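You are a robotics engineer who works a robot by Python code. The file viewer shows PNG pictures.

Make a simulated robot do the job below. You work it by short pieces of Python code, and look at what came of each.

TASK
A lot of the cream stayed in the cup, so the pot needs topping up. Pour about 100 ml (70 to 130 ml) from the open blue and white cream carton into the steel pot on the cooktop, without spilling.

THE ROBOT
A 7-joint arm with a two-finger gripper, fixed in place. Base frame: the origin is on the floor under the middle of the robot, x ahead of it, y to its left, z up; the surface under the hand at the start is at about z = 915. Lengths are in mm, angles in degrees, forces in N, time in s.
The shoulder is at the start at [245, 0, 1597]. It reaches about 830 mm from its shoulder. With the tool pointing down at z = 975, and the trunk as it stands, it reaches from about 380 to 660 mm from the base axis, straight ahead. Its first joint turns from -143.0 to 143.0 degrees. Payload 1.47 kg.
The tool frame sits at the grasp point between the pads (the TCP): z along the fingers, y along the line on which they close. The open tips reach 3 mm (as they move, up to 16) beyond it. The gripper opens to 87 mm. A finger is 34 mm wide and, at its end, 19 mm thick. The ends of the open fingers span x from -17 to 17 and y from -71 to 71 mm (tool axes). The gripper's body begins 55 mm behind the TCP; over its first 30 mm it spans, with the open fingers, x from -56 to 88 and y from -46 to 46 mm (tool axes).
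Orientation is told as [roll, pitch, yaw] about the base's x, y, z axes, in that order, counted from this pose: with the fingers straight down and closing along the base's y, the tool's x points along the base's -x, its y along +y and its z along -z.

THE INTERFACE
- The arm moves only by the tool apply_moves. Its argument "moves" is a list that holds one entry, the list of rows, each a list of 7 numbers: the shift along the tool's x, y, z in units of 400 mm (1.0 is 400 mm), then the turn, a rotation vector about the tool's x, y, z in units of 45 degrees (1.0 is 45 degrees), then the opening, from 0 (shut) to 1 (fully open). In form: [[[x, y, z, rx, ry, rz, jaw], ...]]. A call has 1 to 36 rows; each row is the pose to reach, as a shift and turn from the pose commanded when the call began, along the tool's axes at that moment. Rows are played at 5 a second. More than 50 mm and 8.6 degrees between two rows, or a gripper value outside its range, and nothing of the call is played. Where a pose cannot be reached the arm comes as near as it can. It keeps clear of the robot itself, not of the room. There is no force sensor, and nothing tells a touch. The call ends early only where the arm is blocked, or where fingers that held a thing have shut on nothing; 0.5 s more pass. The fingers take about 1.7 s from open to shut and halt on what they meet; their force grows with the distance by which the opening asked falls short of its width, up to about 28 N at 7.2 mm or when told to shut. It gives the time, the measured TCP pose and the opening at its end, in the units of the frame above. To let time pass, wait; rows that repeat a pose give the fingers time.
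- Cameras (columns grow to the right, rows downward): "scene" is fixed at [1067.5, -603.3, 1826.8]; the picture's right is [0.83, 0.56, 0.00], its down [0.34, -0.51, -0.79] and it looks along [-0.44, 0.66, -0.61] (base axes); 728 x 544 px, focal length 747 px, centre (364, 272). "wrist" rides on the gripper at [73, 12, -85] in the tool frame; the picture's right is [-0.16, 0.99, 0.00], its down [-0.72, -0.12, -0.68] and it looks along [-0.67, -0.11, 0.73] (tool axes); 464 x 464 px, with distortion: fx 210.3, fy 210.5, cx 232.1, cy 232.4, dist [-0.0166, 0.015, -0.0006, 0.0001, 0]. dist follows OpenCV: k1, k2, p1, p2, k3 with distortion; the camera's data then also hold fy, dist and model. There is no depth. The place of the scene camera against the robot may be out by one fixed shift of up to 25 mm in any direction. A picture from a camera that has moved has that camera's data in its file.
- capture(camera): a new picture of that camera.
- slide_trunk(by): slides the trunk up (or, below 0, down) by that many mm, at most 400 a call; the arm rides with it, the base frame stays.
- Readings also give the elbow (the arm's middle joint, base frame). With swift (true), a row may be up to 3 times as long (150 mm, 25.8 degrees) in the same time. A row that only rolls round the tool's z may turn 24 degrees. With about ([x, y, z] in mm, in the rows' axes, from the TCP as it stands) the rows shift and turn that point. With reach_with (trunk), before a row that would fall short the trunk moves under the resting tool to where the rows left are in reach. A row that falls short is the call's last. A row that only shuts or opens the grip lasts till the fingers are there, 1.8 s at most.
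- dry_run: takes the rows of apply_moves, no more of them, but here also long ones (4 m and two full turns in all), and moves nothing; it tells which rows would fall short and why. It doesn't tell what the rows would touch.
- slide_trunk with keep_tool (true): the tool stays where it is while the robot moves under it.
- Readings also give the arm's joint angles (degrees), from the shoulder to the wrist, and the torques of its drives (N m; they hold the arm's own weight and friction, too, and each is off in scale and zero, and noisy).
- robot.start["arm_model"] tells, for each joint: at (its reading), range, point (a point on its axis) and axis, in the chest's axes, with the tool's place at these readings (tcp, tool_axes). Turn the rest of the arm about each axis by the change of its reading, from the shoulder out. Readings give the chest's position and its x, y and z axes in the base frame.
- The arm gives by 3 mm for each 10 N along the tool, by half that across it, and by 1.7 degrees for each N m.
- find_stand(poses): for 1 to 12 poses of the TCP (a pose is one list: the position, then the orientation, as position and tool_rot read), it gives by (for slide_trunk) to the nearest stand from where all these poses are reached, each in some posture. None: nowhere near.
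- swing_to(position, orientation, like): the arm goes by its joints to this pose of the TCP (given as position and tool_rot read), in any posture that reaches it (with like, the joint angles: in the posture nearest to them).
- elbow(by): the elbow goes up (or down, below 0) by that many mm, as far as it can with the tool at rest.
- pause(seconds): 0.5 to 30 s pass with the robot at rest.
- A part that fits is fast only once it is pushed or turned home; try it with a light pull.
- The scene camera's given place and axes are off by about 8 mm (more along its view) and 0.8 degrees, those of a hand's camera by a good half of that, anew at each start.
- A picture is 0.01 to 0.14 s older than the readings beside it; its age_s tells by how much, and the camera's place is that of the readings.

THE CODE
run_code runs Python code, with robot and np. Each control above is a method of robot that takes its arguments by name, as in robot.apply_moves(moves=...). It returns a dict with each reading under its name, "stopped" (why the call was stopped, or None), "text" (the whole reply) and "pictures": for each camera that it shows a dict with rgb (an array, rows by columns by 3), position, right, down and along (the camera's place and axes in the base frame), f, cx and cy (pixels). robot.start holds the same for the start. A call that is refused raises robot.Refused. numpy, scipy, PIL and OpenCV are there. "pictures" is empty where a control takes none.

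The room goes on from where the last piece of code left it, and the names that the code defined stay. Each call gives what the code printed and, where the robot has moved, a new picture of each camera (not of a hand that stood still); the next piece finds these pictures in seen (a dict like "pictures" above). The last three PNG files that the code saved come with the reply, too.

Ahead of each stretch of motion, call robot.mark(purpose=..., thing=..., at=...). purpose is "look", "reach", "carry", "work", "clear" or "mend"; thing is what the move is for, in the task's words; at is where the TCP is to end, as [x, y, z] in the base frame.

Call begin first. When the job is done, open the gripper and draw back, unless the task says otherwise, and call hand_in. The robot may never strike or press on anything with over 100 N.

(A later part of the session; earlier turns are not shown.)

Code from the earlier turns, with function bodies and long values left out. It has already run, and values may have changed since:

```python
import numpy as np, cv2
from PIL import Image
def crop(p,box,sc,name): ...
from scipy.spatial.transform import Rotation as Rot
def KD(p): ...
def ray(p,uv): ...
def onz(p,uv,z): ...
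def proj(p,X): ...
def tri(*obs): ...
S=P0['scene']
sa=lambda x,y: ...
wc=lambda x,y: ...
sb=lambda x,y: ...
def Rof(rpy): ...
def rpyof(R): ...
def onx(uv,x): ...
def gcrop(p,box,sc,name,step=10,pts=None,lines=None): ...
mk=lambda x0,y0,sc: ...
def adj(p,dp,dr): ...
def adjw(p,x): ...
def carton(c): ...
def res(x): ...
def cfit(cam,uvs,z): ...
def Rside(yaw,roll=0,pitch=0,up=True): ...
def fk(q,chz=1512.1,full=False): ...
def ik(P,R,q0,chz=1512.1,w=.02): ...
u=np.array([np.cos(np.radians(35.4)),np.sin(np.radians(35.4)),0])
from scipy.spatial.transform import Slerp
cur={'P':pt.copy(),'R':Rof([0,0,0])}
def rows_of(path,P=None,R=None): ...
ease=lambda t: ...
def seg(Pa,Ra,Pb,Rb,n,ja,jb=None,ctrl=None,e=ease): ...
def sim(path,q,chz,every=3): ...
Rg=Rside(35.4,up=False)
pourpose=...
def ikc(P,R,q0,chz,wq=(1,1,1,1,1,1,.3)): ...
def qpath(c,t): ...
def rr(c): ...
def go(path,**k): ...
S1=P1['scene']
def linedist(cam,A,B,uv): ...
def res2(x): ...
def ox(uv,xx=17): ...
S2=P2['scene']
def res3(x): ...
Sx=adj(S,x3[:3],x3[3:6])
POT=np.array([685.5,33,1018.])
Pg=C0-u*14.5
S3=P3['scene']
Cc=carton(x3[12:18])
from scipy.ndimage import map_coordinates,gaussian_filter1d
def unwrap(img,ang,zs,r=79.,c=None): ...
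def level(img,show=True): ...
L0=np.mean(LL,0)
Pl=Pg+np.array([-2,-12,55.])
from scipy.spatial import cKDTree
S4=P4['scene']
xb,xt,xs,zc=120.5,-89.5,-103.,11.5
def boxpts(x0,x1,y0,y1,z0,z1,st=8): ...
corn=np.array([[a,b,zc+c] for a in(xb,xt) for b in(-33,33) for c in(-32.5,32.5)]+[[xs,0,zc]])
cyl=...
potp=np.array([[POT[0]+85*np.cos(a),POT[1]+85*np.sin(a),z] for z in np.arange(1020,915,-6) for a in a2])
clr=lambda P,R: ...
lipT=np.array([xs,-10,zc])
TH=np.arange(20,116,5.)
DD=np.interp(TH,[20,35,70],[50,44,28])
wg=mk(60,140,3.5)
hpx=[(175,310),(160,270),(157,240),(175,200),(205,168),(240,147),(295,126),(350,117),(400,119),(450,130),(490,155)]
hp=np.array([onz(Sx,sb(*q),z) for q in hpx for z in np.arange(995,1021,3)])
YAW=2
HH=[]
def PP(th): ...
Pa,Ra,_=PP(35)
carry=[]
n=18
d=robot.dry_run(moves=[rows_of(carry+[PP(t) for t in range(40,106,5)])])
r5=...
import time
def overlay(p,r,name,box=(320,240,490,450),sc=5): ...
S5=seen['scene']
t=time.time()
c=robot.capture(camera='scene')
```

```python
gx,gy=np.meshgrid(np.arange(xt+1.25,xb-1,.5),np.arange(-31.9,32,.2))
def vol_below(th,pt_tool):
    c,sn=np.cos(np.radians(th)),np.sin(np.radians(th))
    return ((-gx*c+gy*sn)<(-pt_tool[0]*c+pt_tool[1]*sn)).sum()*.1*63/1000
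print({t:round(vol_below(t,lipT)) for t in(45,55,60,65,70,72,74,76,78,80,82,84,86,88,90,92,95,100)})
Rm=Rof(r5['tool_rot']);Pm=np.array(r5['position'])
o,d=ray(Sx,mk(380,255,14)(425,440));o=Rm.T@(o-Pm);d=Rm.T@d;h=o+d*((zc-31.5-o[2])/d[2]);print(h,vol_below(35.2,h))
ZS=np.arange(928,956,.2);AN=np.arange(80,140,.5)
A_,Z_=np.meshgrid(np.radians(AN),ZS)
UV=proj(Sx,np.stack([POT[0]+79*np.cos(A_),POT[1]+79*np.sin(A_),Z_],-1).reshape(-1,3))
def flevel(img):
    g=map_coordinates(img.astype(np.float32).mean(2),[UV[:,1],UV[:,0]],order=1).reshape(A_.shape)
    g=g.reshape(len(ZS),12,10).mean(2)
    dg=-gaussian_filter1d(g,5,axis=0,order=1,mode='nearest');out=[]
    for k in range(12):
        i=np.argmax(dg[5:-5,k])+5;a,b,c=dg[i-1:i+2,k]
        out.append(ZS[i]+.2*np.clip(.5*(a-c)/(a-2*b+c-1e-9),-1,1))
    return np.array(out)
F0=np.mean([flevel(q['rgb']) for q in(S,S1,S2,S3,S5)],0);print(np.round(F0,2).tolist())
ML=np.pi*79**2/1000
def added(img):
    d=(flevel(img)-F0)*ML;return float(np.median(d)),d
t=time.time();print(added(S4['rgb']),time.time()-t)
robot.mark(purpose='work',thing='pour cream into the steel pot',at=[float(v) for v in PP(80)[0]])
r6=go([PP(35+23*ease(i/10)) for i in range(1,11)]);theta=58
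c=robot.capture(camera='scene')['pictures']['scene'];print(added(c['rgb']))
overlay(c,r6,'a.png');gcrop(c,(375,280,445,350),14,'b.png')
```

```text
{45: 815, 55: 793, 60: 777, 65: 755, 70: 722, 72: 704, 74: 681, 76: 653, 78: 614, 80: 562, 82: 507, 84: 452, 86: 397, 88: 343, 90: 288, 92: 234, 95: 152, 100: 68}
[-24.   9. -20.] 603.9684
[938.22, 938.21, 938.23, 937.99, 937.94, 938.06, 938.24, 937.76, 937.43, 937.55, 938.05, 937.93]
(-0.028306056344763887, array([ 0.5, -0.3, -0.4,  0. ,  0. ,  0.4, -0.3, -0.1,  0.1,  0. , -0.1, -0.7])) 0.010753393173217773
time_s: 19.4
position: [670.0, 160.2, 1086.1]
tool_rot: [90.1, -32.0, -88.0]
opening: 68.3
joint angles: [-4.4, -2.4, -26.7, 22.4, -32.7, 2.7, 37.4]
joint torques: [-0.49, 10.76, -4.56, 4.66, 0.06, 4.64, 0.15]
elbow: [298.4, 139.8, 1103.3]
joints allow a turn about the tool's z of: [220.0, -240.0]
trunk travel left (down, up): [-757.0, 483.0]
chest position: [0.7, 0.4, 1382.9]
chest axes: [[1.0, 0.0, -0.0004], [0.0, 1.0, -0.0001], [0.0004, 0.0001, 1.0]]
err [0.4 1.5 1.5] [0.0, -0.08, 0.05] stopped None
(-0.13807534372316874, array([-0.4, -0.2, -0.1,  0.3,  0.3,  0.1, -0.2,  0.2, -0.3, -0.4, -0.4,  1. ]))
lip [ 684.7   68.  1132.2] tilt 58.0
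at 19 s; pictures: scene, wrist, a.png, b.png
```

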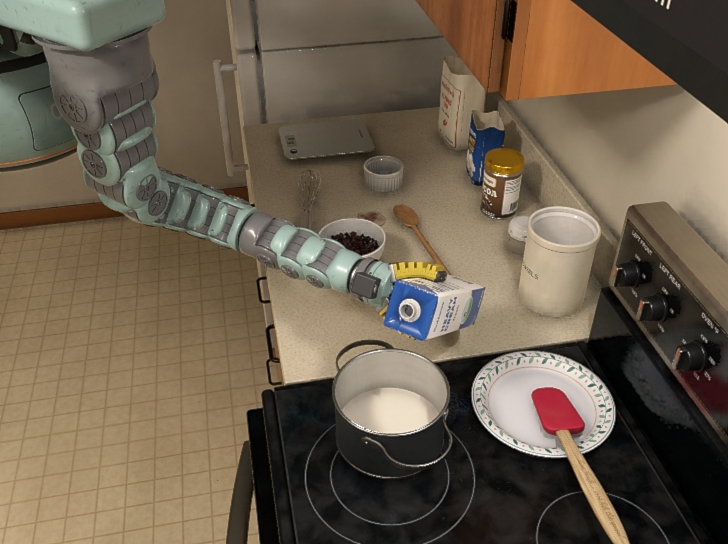

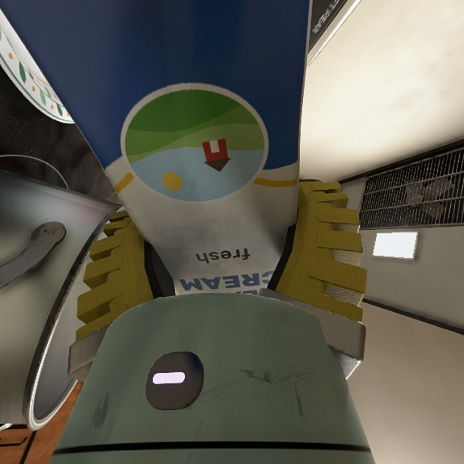

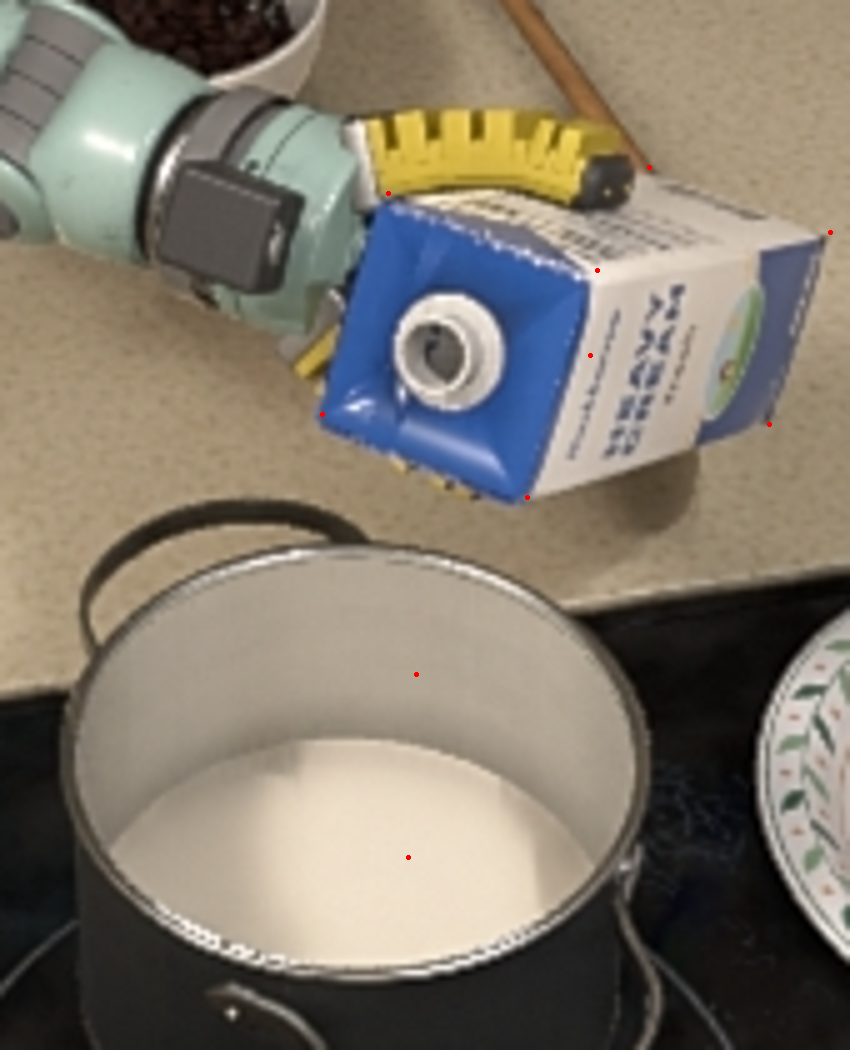

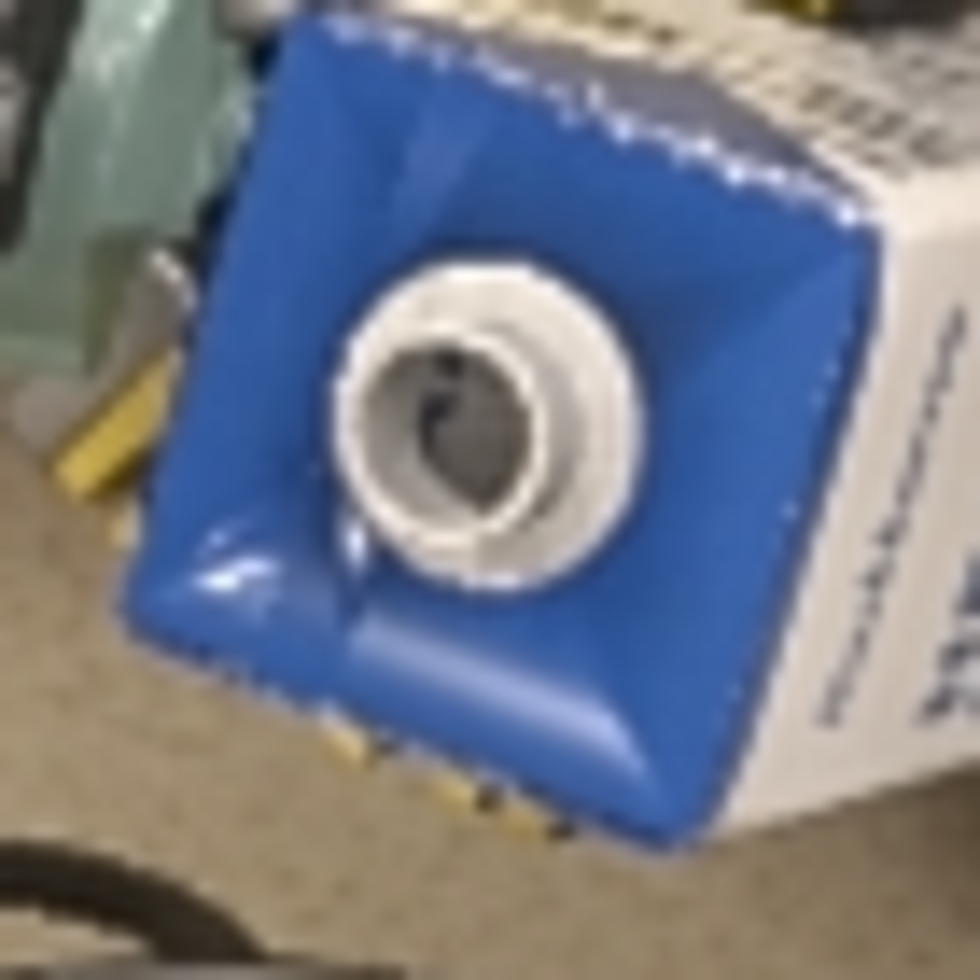

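```python
S6=c
for r,m,ctr,qs,th in[(r5,mk(380,255,14),(448,385),[(425,455),(450,405),(480,365)],35.2),(r6,mk(375,280,14),(443,438),[(435,440),(455,400),(465,365)],58)]:
    Rm=Rof(r['tool_rot']);Pm=np.array(r['position'])
    off=proj(Sx,Pm+Rm@[xs,0,zc])[0]-m(*ctr);print('off',off)
    for q in qs:
        o,d=ray(Sx,np.array(m(*q))+off);o=Rm.T@(o-Pm);d=Rm.T@d;h=o+d*((zc-31.5-o[2])/d[2]);print(th,h,vol_below(th,h))
im=np.hstack([S5['rgb'][270:296,399:425],S6['rgb'][298:324,394:420]]).astype(float)
Image.fromarray(np.clip((im-30)*2.6,0,255).astype(np.uint8)).resize((1300,650),Image.BICUBIC).save('a.png')
```

```text
off [ 1.  -1.3]
35.2 [-20.7  10.5 -20. ] 595.2366000000001
35.2 [-20.4  16.5 -20. ] 610.9929000000001
35.2 [-17.5  22.3 -20. ] 615.951
off [ 1.  -1.7]
58 [-22.3 -18.3 -20. ] 453.93390000000005
58 [-20.1 -13.9 -20. ] 472.84020000000004
58 [-20.2 -10.  -20. ] 499.086
at 19 s; pictures: a.png
```

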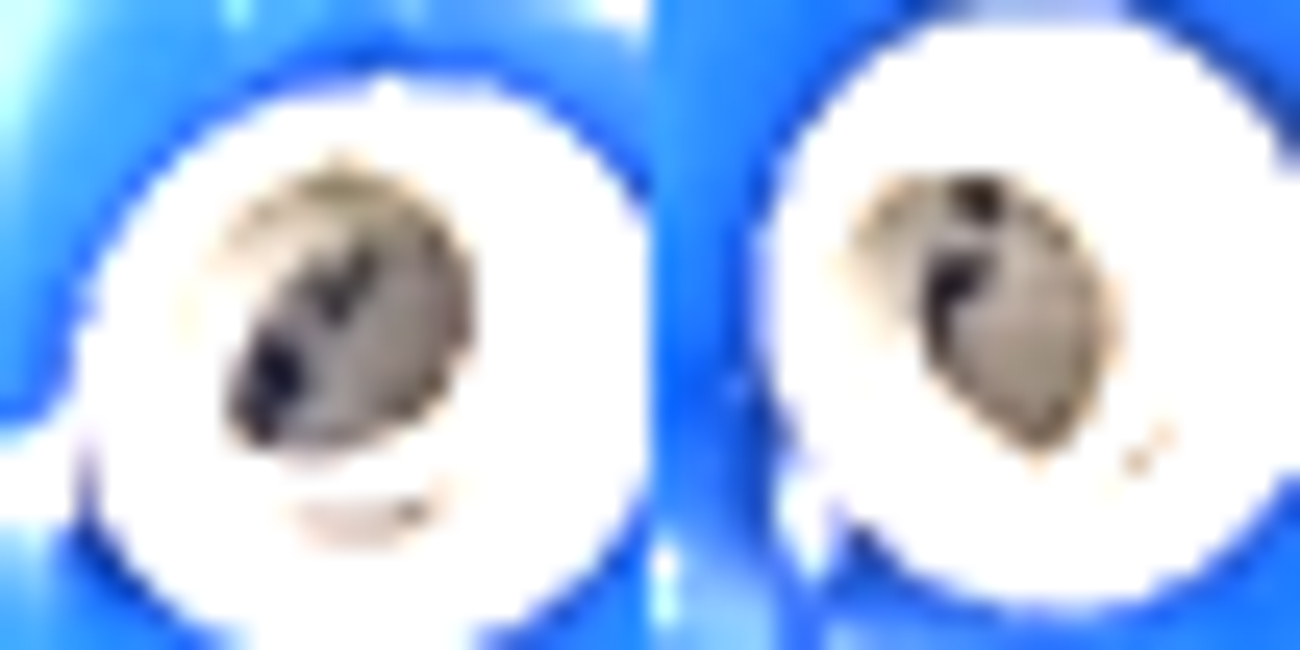

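```python
def quiet(path):
    r=robot.apply_moves(moves=[rows_of(path)])
    cur['P'],cur['R']=np.array(path[-1][0],float),path[-1][1]
    if r['stopped']:print(r['text'])
    return r
def tilt(to,rate=7.):
    global theta
    n=max(1,int(np.ceil(abs(to-theta)/rate*5)))
    r=quiet([PP(theta+(to-theta)*i/n) for i in range(1,n+1)]);theta=to;return r
def stream(p,r):
    Rm=Rof(r['tool_rot']);lip=np.array(r['position'])+Rm@lipT;v=[]
    for dz in(14,17,20,23):
        uv=proj(Sx,lip-[0,0,dz])[0]+[-1,1.7]
        v.append(int(p['rgb'][int(round(uv[1])),int(uv[0])-7:int(uv[0])+5,0].max()))
    return v
log=[]
def look(r):
    p=robot.capture(camera='scene')['pictures']['scene'];a,d=added(p['rgb']);v=stream(p,r)
    log.append((theta,r['time_s'],a,p));print(theta,r['time_s'],'added',round(a,1),'stream',v,'open',r['opening'],np.round(d).tolist());return a,v,p
def strip(k,name,box=(330,285,470,440),sc=3):
    ims=[np.array(Image.fromarray(l[3]['rgb']).crop(box).resize(((box[2]-box[0])*sc,(box[3]-box[1])*sc),Image.BICUBIC)) for l in log[-k:]]
    while len(ims)%4 and len(ims)>4:ims.append(ims[0]*0)
    Image.fromarray(np.vstack([np.hstack(ims[i:i+4]) for i in range(0,len(ims),4)])).save(name)
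for to in(70,76,79,81.5):
    r=tilt(to);a,v,p=look(r)
    if a>3 or min(v)>150 or r['stopped']:break
strip(4,'a.png');gcrop(p,(370,310,440,380),14,'b.png')
```

```text
70 21.6 added -0.5 stream [57, 145, 155, 159] open 68.3 [-1.0, -0.0, -1.0, 0.0, 0.0, 1.0, -3.0, -0.0, -0.0, -2.0, -3.0, -32.0]
76 22.8 added -0.4 stream [148, 119, 159, 170] open 68.3 [-0.0, -0.0, 0.0, 0.0, 0.0, 0.0, -7.0, -1.0, -1.0, -2.0, -4.0, -26.0]
79 23.6 added -0.5 stream [158, 166, 168, 166] open 68.3 [-0.0, 0.0, -0.0, 0.0, 0.0, -0.0, -7.0, -1.0, -1.0, -2.0, -4.0, -21.0]
at 24 s; pictures: scene, wrist, a.png, b.png
```

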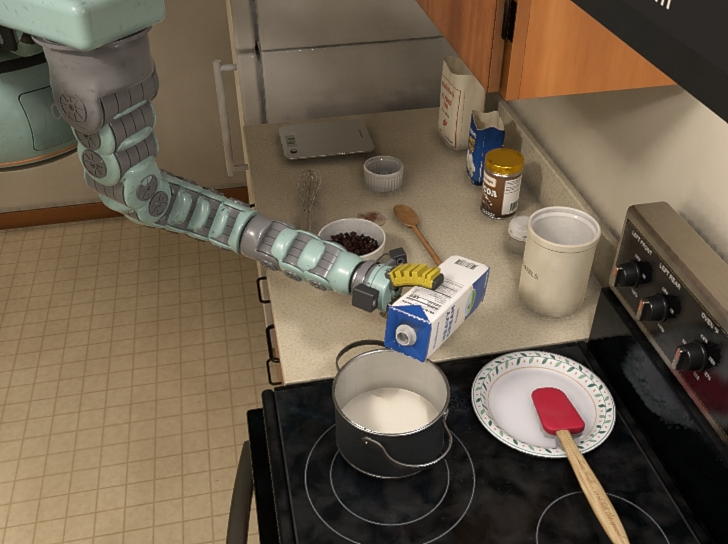

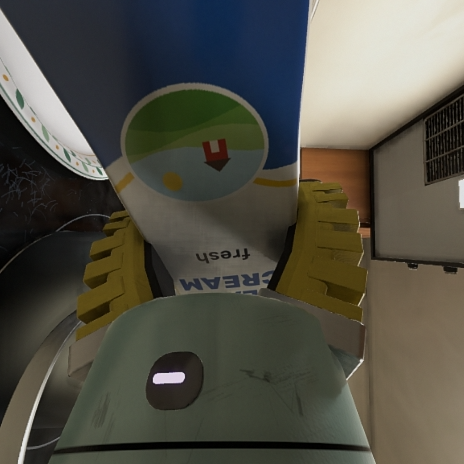

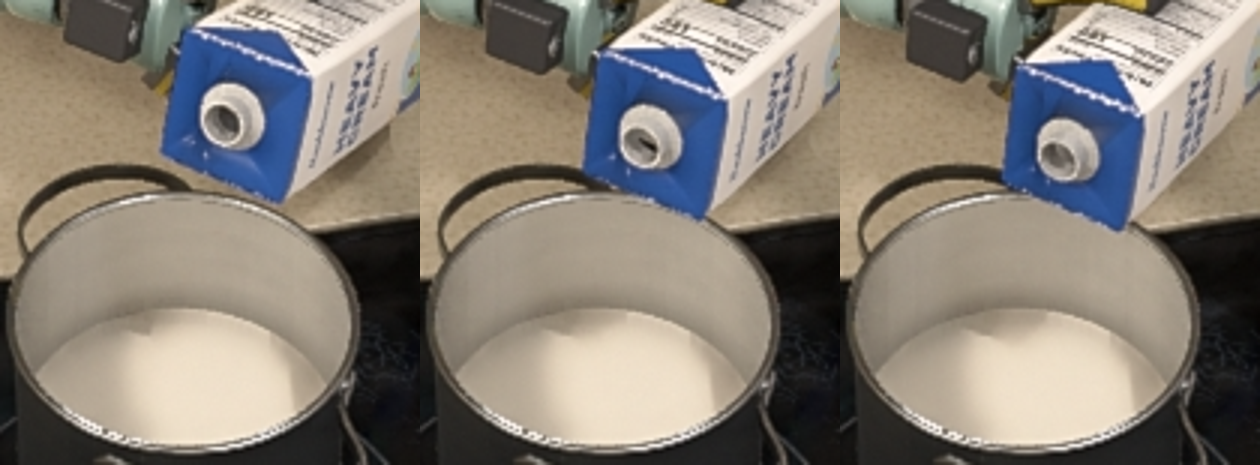

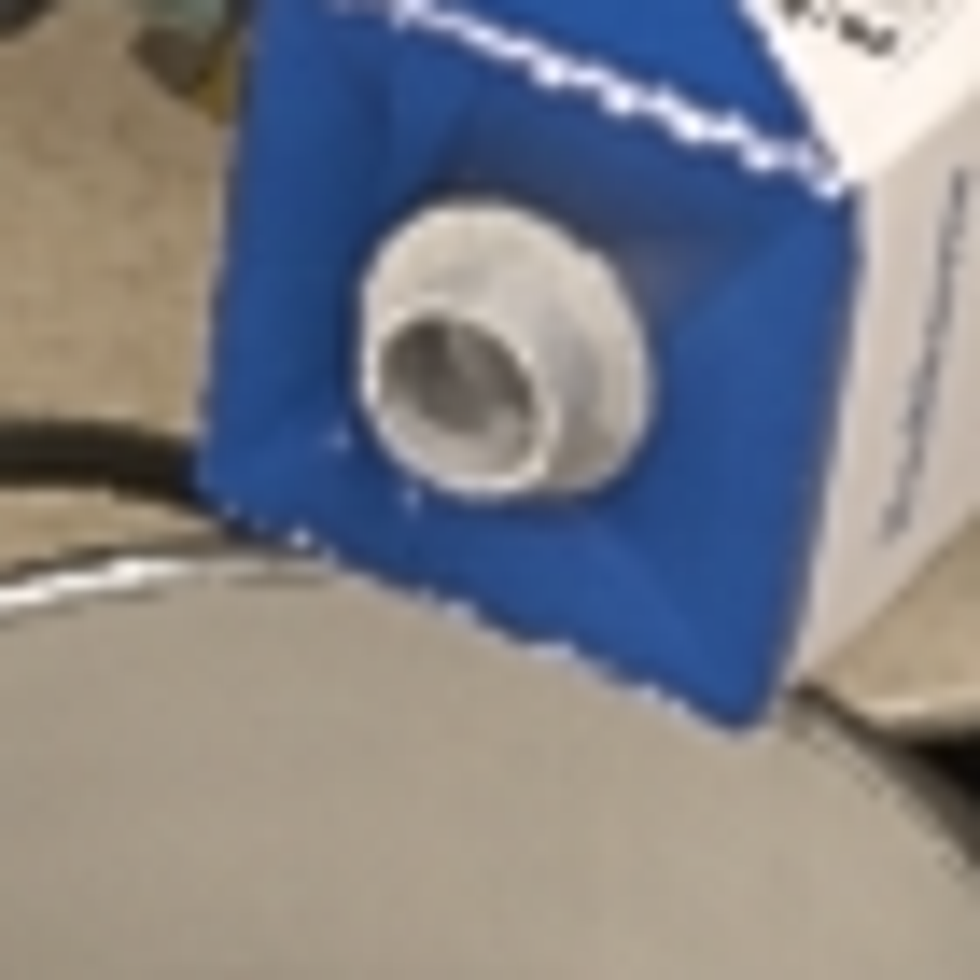

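```python
REF=p['rgb'].astype(float).mean(2)
def stream(p,r):
    Rm=Rof(r['tool_rot']);lip=np.array(r['position'])+Rm@lipT
    uv=proj(Sx,lip-[0,0,9])[0]+[-1,1.7]
    a=int(p['rgb'][int(round(uv[1])),int(round(uv[0]))-2:int(round(uv[0]))+4,0].max())
    g=p['rgb'].astype(float).mean(2);d=(g-REF)[378:384,388:418].mean(0)
    return [a,round(float(np.abs(d-np.median(d)).max()),1)]
def added(img):
    d=(flevel(img)-F0)*ML;return float(np.median(d[:6])),d
for to in(81.5,84,86.5,89,91.5):
    r=tilt(to,5);a,v,p=look(r)
    if a>2 or v[0]>140 or v[1]>10 or r['stopped']:break
strip(4,'a.png');gcrop(p,(370,320,440,410),11,'b.png')
```

```text
81.5 24.5 added 0.2 stream [41, 2.6] open 68.3 [1.0, 0.0, 0.0, 0.0, -0.0, -1.0, -6.0, -1.0, -1.0, -2.0, -3.0, -18.0]
84 25.5 added -0.3 stream [67, 1.8] open 68.3 [-0.0, -0.0, 0.0, -0.0, -1.0, -4.0, -6.0, -1.0, -0.0, -2.0, -5.0, -26.0]
86.5 26.8 added -0.3 stream [45, 1.8] open 68.3 [-0.0, -0.0, -1.0, 0.0, -1.0, -4.0, -4.0, -1.0, -1.0, -2.0, -3.0, -21.0]
89 28.1 added -0.5 stream [64, 2.8] open 68.3 [-0.0, 0.0, -1.0, -0.0, -1.0, -3.0, -4.0, -1.0, -1.0, -2.0, -3.0, -16.0]
91.5 29.3 added -0.2 stream [167, 3.4] open 68.3 [0.0, -0.0, 0.0, -0.0, -1.0, -3.0, -4.0, -1.0, -1.0, -2.0, -3.0, -17.0]
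at 30 s; pictures: scene, wrist, a.png, b.png
```

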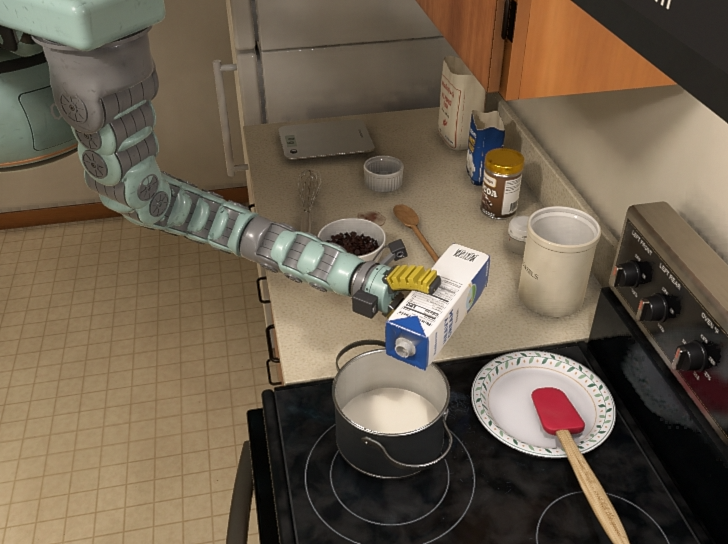

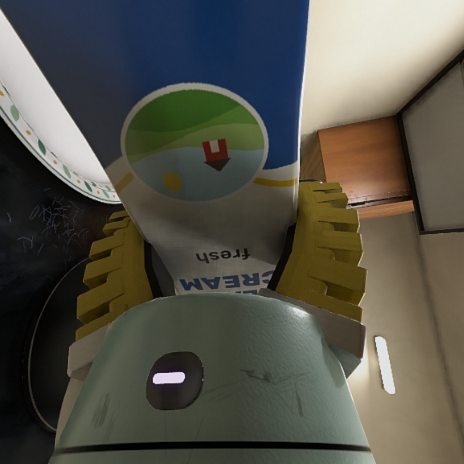

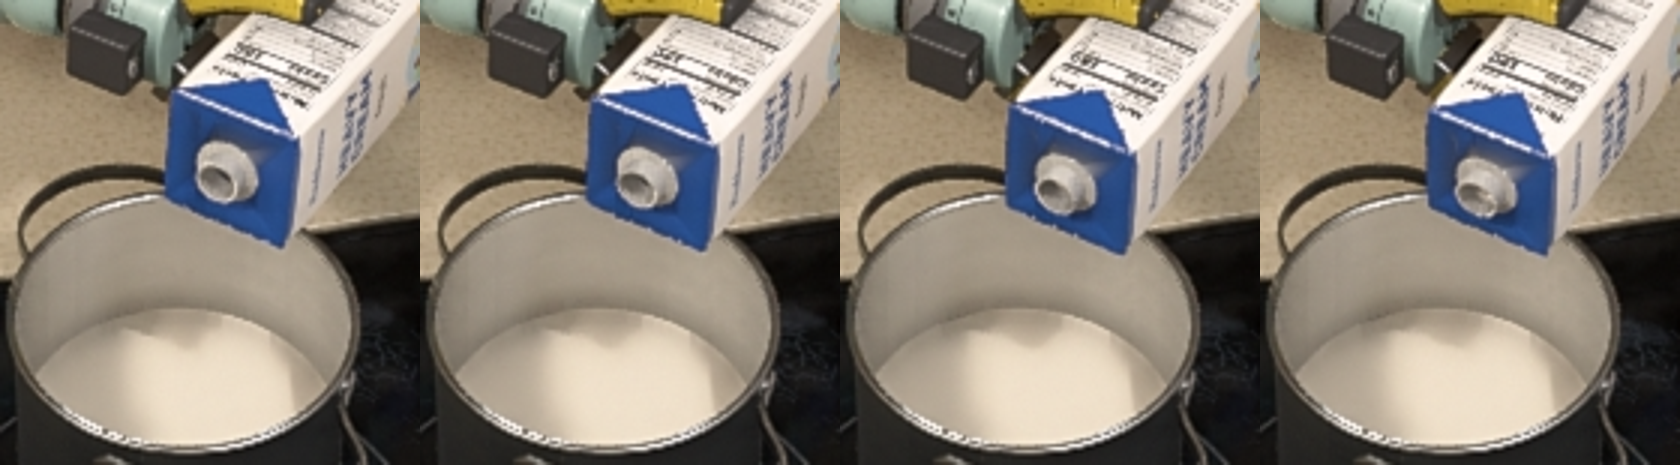

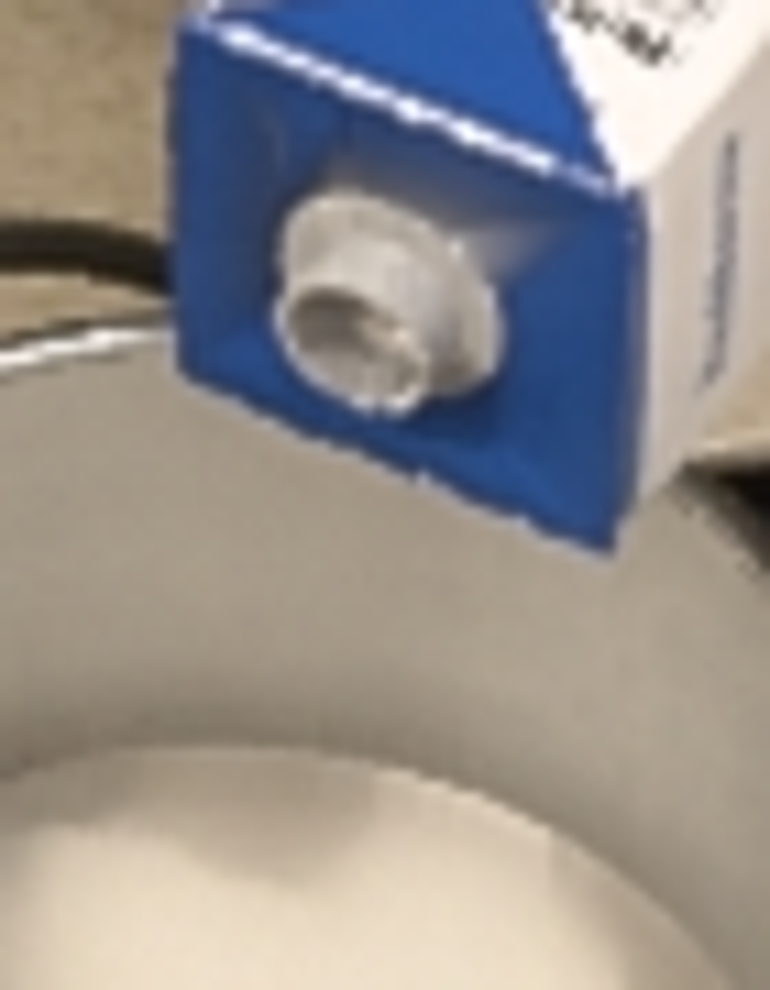

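```python
def cutoff():
    global theta
    r=quiet([PP(t) for t in(theta-4,theta-11,theta-18,theta-24,theta-28)]);theta-=28;return r
r=tilt(94,5);a,v,p=look(r)
if a>85: r=cutoff();look(r)
gcrop(p,(360,320,450,430),9,'b.png')
```

```text
94 31.4 added 6.2 stream [237, 65.7] open 68.3 [7.0, 6.0, 1.0, 9.0, 8.0, 4.0, 2.0, 3.0, 6.0, 3.0, 1.0, -1.0]
at 32 s; pictures: scene, wrist, b.png
```

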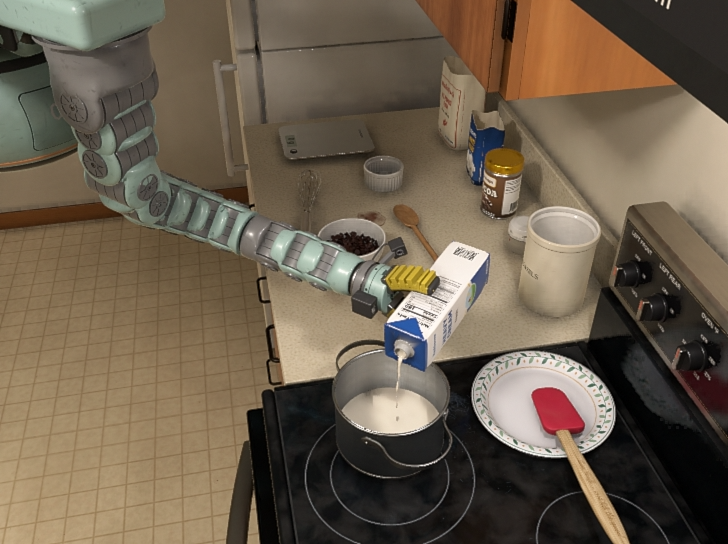

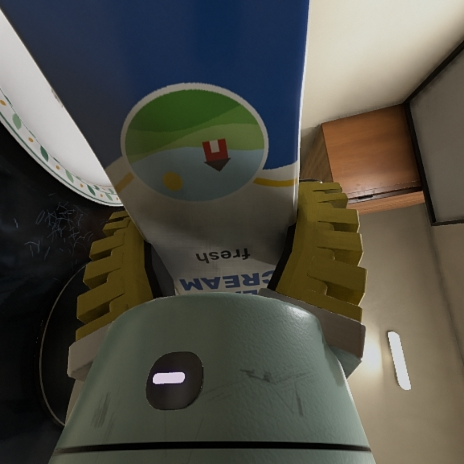

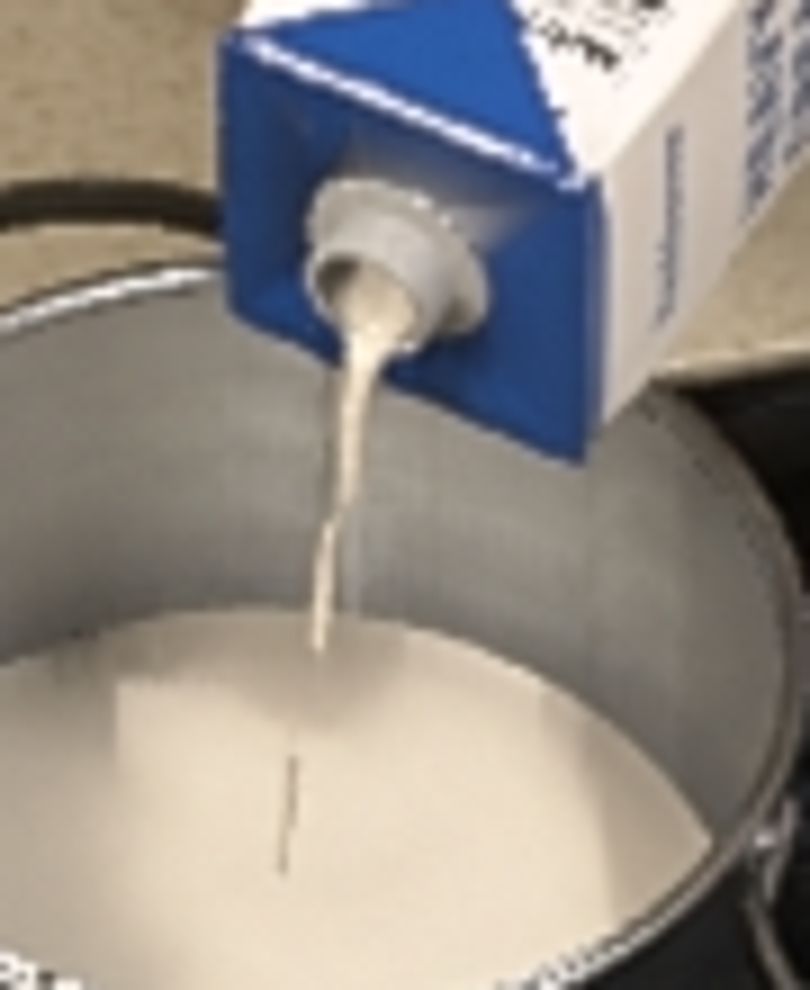

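```python
def added(img):
    d=(flevel(img)-F0)*ML;return float(np.median(d[:10])),d
a,v,p=look(r);hist=[];done=False
if a<70: r=tilt(96,5)
for k in range(30):
    a,v,p=look(r);hist.append((r['time_s'],a))
    rate=(hist[-1][1]-hist[max(0,len(hist)-3)][1])/max(.1,hist[-1][0]-hist[max(0,len(hist)-3)][0]) if len(hist)>1 else 20
    if a+rate*1.0>=98:
        r=cutoff();done=True;break
    if len(hist)>2 and rate<7 and theta<100: r=tilt(theta+.8,4)
    else: r=robot.pause(seconds=.5)
if not done: r=cutoff()
a,v,p=look(r);print(r['text'])
strip(8,'a.png');gcrop(p,(310,290,490,490),5,'b.png')
```

```text
94 31.4 added 18.3 stream [246, 69.6] open 68.3 [20.0, 21.0, 18.0, 14.0, 18.0, 12.0, 1.0, 6.0, 38.0, 35.0, 8.0, 21.0]
96 34.9 added 24.0 stream [255, 83.5] open 68.3 [25.0, 21.0, 23.0, 31.0, 26.0, 18.0, 12.0, 19.0, 38.0, 39.0, 16.0, 25.0]
96 35.6 added 34.2 stream [255, 82.8] open 68.3 [36.0, 36.0, 25.0, 33.0, 31.0, 27.0, 18.0, 43.0, 41.0, 42.0, 36.0, 32.0]
96 36.3 added 37.2 stream [255, 81.1] open 68.3 [36.0, 41.0, 35.0, 43.0, 38.0, 35.0, 23.0, 37.0, 41.0, 42.0, 36.0, 31.0]
96 37.1 added 43.5 stream [255, 73.2] open 68.3 [48.0, 43.0, 45.0, 45.0, 42.0, 39.0, 29.0, 41.0, 44.0, 45.0, 45.0, 42.0]
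96.8 38.0 added 45.0 stream [255, 85.6] open 68.3 [50.0, 44.0, 45.0, 48.0, 45.0, 47.0, 41.0, 38.0, 44.0, 45.0, 46.0, 44.0]
97.6 39.4 added 64.1 stream [255, 76.8] open 68.3 [68.0, 64.0, 64.0, 58.0, 62.0, 56.0, 53.0, 76.0, 83.0, 82.0, 58.0, 67.0]
97.6 40.1 added 77.1 stream [255, 83.1] open 68.3 [78.0, 77.0, 71.0, 77.0, 76.0, 73.0, 64.0, 84.0, 85.0, 86.0, 76.0, 73.0]
97.6 40.9 added 82.0 stream [255, 95.7] open 68.3 [82.0, 86.0, 79.0, 86.0, 78.0, 73.0, 61.0, 82.0, 85.0, 86.0, 83.0, 78.0]
97.6 41.6 added 88.3 stream [252, 88.0] open 68.3 [91.0, 87.0, 89.0, 89.0, 84.0, 83.0, 77.0, 88.0, 88.0, 88.0, 88.0, 83.0]
97.6 42.4 added 88.5 stream [253, 85.9] open 68.3 [93.0, 87.0, 89.0, 90.0, 88.0, 84.0, 81.0, 88.0, 89.0, 90.0, 90.0, 85.0]
98.39999999999999 43.1 added 90.5 stream [252, 69.9] open 68.3 [93.0, 93.0, 92.0, 95.0, 89.0, 93.0, 76.0, 89.0, 88.0, 89.0, 89.0, 87.0]
99.19999999999999 43.9 added 99.6 stream [255, 97.9] open 68.3 [100.0, 107.0, 99.0, 101.0, 101.0, 93.0, 96.0, 88.0, 101.0, 97.0, 93.0, 98.0]
71.19999999999999 45.3 added 108.4 stream [144, 7.9] open 68.3 [111.0, 108.0, 109.0, 104.0, 110.0, 102.0, 101.0, 100.0, 124.0, 115.0, 94.0, 98.0]
time_s: 45.3
position: [669.7, 161.1, 1082.7]
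tool_rot: [89.9, -18.8, -88.2]
opening: 68.3
joint angles: [-4.4, -2.2, -26.3, 22.0, -24.4, 2.9, 43.2]
joint torques: [-0.02, 9.7, -3.76, 3.55, 0.0, 3.37, 0.16]
elbow: [301.3, 137.6, 1103.2]
joints allow a turn about the tool's z of: [200.0, -250.0]
trunk travel left (down, up): [-757.0, 483.0]
chest position: [0.8, 0.5, 1382.9]
chest axes: [[1.0, 0.0, -0.0002], [0.0, 1.0, -0.0001], [0.0002, 0.0001, 1.0]]
at 46 s; pictures: scene, wrist, a.png, b.png
```

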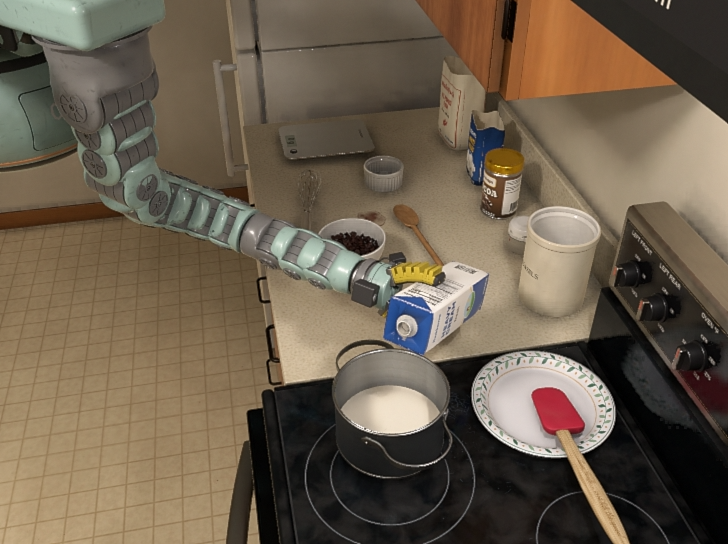

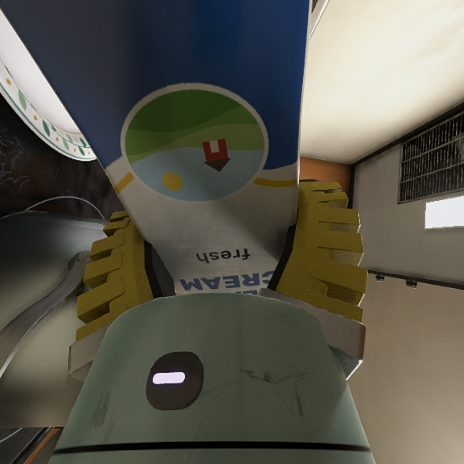

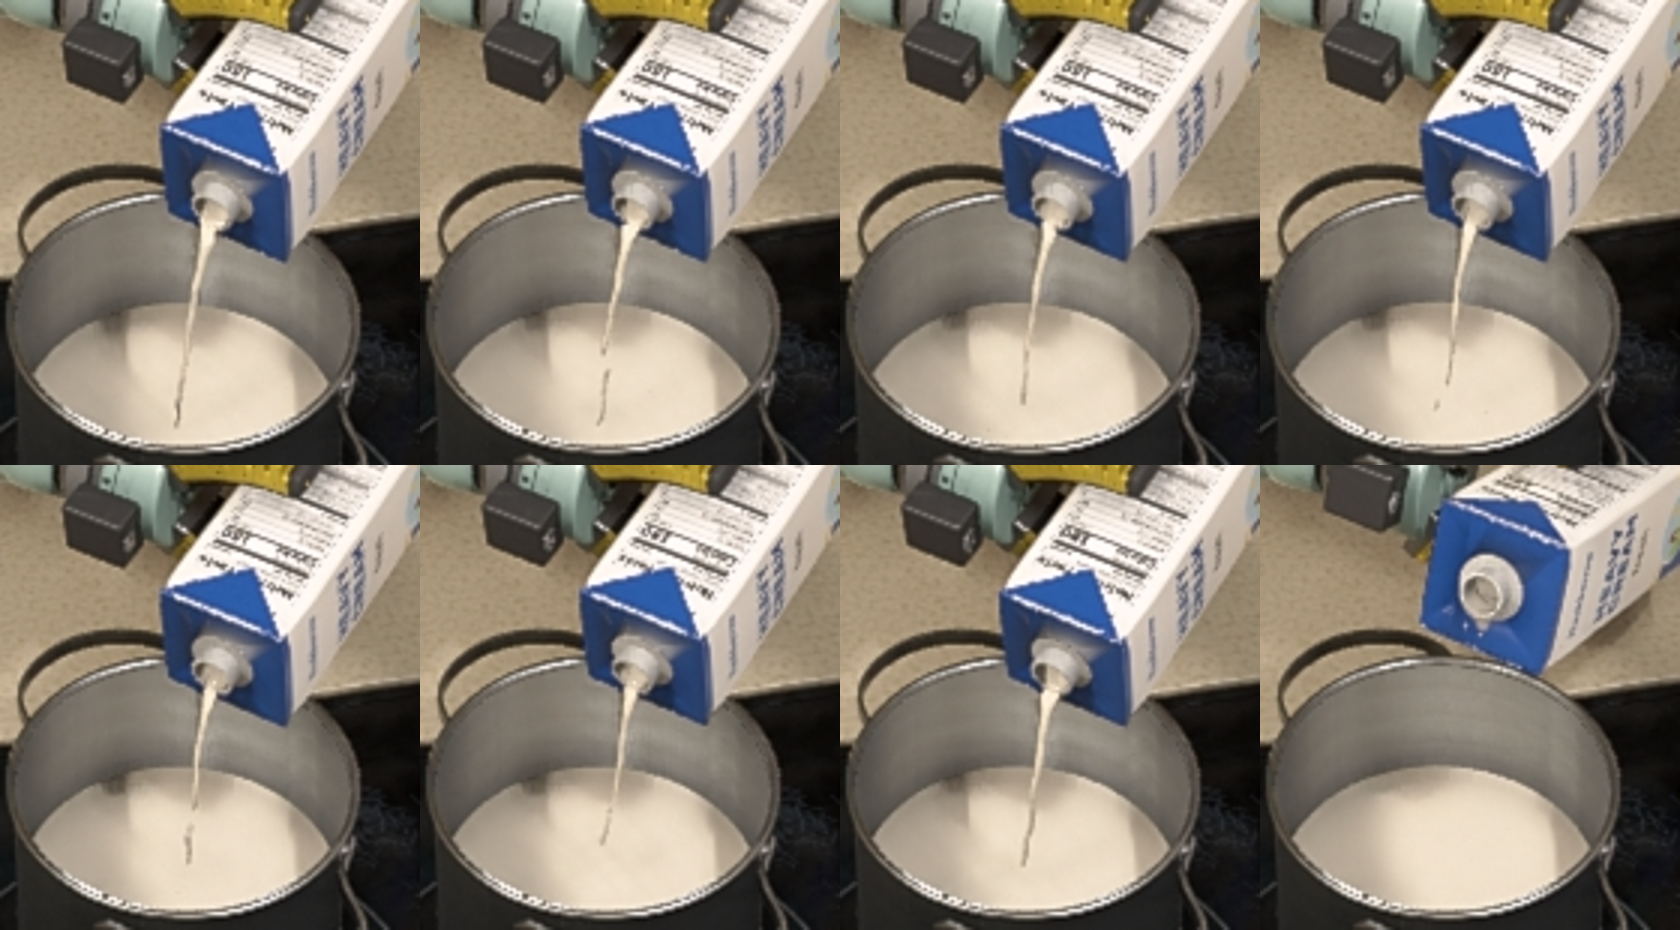

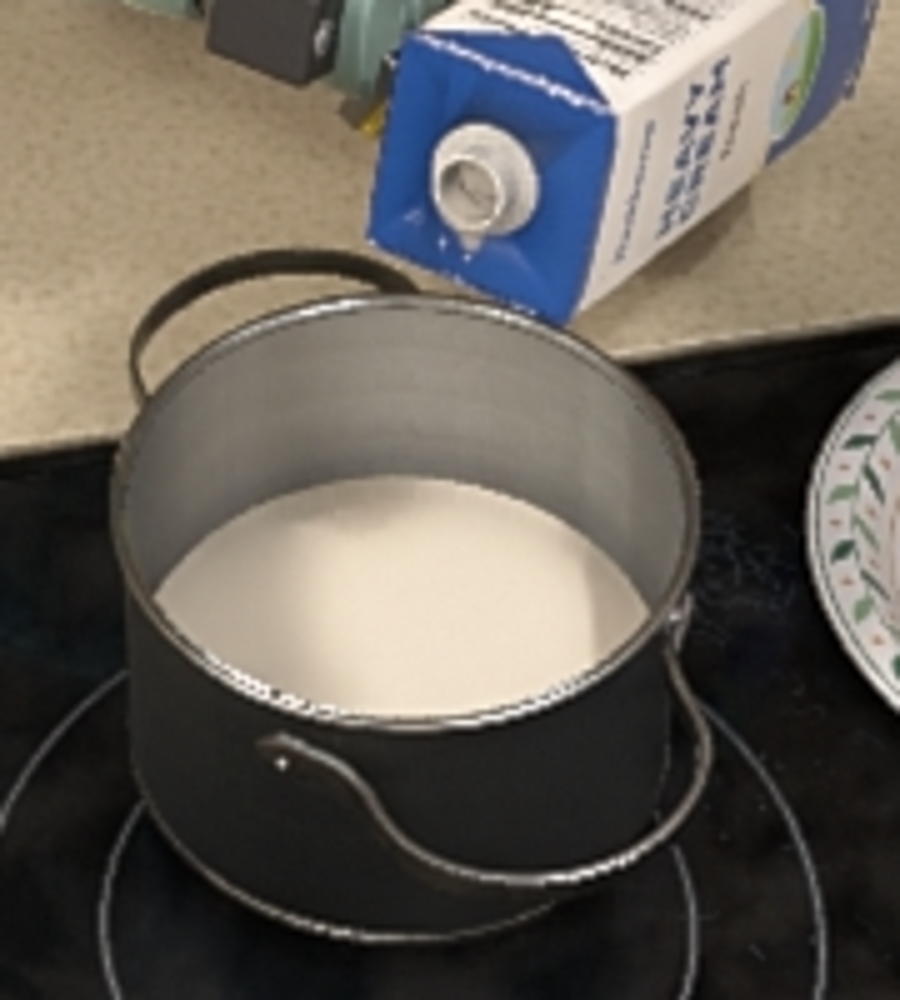

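```python
p=robot.capture(camera='scene')['pictures']['scene'];print(added(p['rgb']));L=level(p['rgb']);print((L[:,0]-L0[:,0])*ML)
Pp=Pg+np.array([1,-.3,.8])
key=[PP(t) for t in np.linspace(theta,35,12)]
ct=Pl+np.array([5,-70,35.])
for t in np.linspace(0,1,40)[1:]:
    b0,b1,b2,b3=Pa,Pa+np.array([0,40,40.]),Pp+np.array([0,0,95.]),Pp
    P=(1-t)**3*b0+3*t*(1-t)**2*b1+3*t*t*(1-t)*b2+t**3*b3;w=1-min(1,t/.8)
    key.append((P,Rside(35.4+(YAW-35.4)*ease(w),roll=35*w**1.6,up=False),0.))
sl=np.r_[0,np.cumsum([np.hypot(np.linalg.norm(a[0]-b[0]),170*Rot.from_matrix(a[1].T@b[1]).magnitude()) for a,b in zip(key[:-1],key[1:])])];sl/=sl[-1]
SL=Slerp(sl,Rot.from_matrix([k[1] for k in key]));KP=np.array([k[0] for k in key])
back=[(np.array([np.interp(t,sl,KP[:,i]) for i in range(3)]),SL(t).as_matrix(),0.) for t in np.clip(ease(np.linspace(0,1,31)[1:]),0,1)]
cl=[round(clr(a,b)) for a,b,j in back];print(cl)
d=robot.dry_run(moves=[rows_of(back)]);print(d['text'])
if 'every row' in d['text'] and min(cl)>=15 and 80<added(p['rgb'])[0]:
    robot.mark(purpose='carry',thing='cream carton',at=[float(v) for v in Pp])
    r7=go(back)
    p=robot.capture(camera='scene')['pictures']['scene']
    gcrop(p,(410,205,520,355),7,'a.png',pts=proj(Sx,[Cc(i,j,k) for i in(-1,1) for j in(-1,1) for k in(0,1)]))
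```

```text
(107.58769170017706, array([107.2, 108.3, 108.7, 102.5, 108. , 101. , 101. ,  98.8, 120.7, 114.5,  94.5,  92.5]))
z [943.97, 943.82, 943.53, 943.53, 943.78, 943.47, 943.4, 943.56, 943.7, 944.01] 
 contrast [88.0, 100.0, 96.0, 76.0, 42.0, 36.0, 39.0, 50.0, 56.0, 64.0]
[106.1 107.6 103.7 104.7 115.2 102.1 100.5  99.6 103.5 106.3]
[17, 17, 18, 19, 19, 20, 20, 19, 19, 24, 32, 41, 50, 57, 63, 69, 77, 81, 81, 81, 83, 80, 76, 74, 70, 67, 64, 63, 62, 61]
every row is in reach
time_s: 52.4
position: [668.1, 306.2, 1034.8]
tool_rot: [97.3, -89.7, -62.1]
opening: 68.3
joint angles: [-26.6, 5.2, -5.7, 15.7, -28.2, 3.9, 17.0]
joint torques: [-0.76, 12.13, 0.0, 6.14, 0.14, 3.58, 0.09]
elbow: [363.6, 99.3, 1062.5]
joints allow a turn about the tool's z of: [210.0, -200.0]
trunk travel left (down, up): [-757.0, 483.0]
chest position: [0.7, 0.5, 1382.0]
chest axes: [[1.0, 0.0, -0.0003], [0.0, 1.0, -0.0001], [0.0003, 0.0001, 1.0]]
err [1.3 0.1 1. ] [0.26, 0.14, -0.2] stopped None
at 52 s; pictures: scene, wrist, a.png
```

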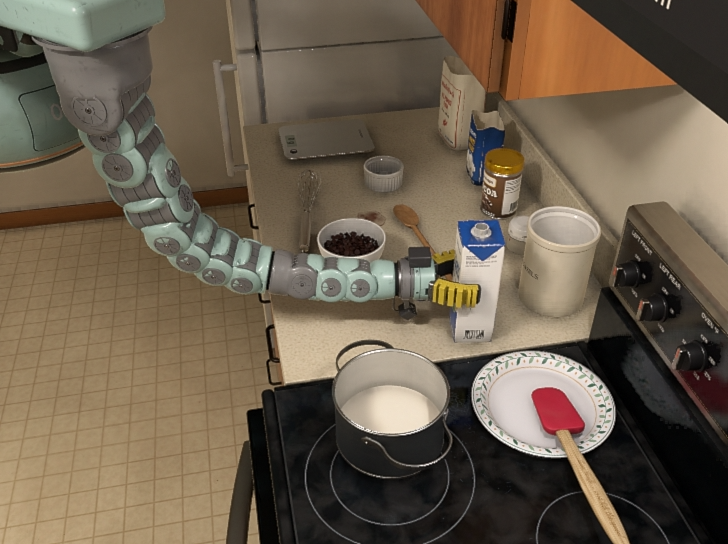

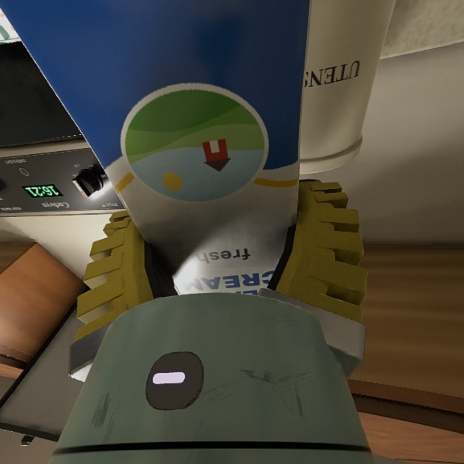

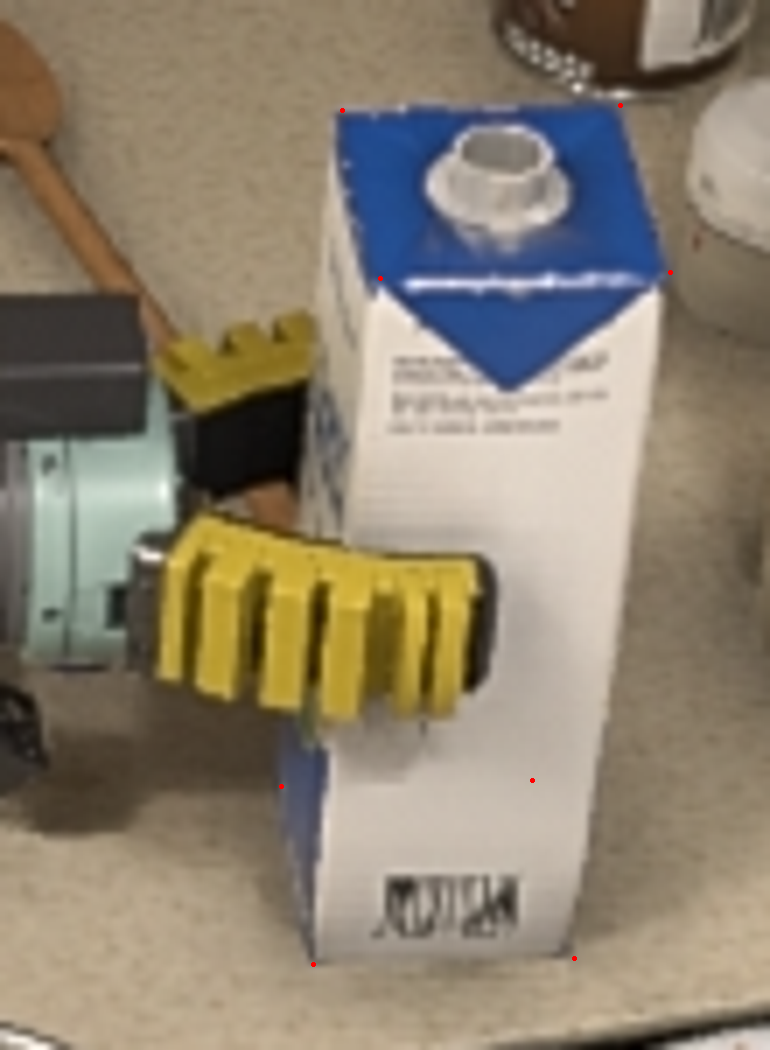

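```python
Pe=Pp-u*95+np.array([0,0,35.])
ret=[(cur['P'].copy(),cur['R'],1.)]+seg(Pp,Rg,Pe,Rg,9,1.,ctrl=Pp-u*55)
d=robot.dry_run(moves=[rows_of(ret)]);print(d['text'])
if 'every row' in d['text']:
    robot.mark(purpose='clear',thing='cream carton',at=[float(v) for v in Pe])
    r8=go(ret)
p=robot.capture(camera='scene')['pictures']['scene'];print(added(p['rgb']));L=level(p['rgb']);print((L[:,0]-L0[:,0])*ML)
Image.fromarray(np.hstack([S['rgb'][200:520,290:540],p['rgb'][200:520,290:540]])).resize((1500,960),Image.BICUBIC).save('a.png')
```

```text
every row is in reach
time_s: 55.4
position: [590.5, 252.2, 1070.2]
tool_rot: [48.5, -90.0, -13.2]
opening: 87.0
joint angles: [-37.9, -3.4, 0.9, 26.7, -22.9, -2.4, 24.5]
joint torques: [0.26, 6.57, 2.02, 3.91, -0.16, 1.71, 0.06]
elbow: [292.2, 34.6, 1057.1]
joints allow a turn about the tool's z of: [290.0, -290.0]
trunk travel left (down, up): [-757.0, 483.0]
chest position: [0.9, 0.5, 1382.0]
chest axes: [[1.0, 0.0, 0.0], [0.0, 1.0, 0.0], [0.0, 0.0, 1.0]]
err [1.2 1.1 1.4] [0.0, 0.0, -0.1] stopped None
(103.00962781582764, array([101.5, 105.5, 104.6, 100.8, 106.1,  99.7, 100. ,  97.2, 123.1, 116.3,  94.9,  99.2]))
z [943.91, 943.76, 943.51, 943.46, 943.73, 943.46, 943.68, 943.73, 943.54, 943.75] 
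 contrast [51.0, 62.0, 64.0, 62.0, 57.0, 47.0, 23.0, 11.0, 16.0, 18.0]
[105.  106.4 103.3 103.4 114.2 101.9 105.9 103.  100.3 101.3]
at 55 s; pictures: scene, wrist, a.png
```

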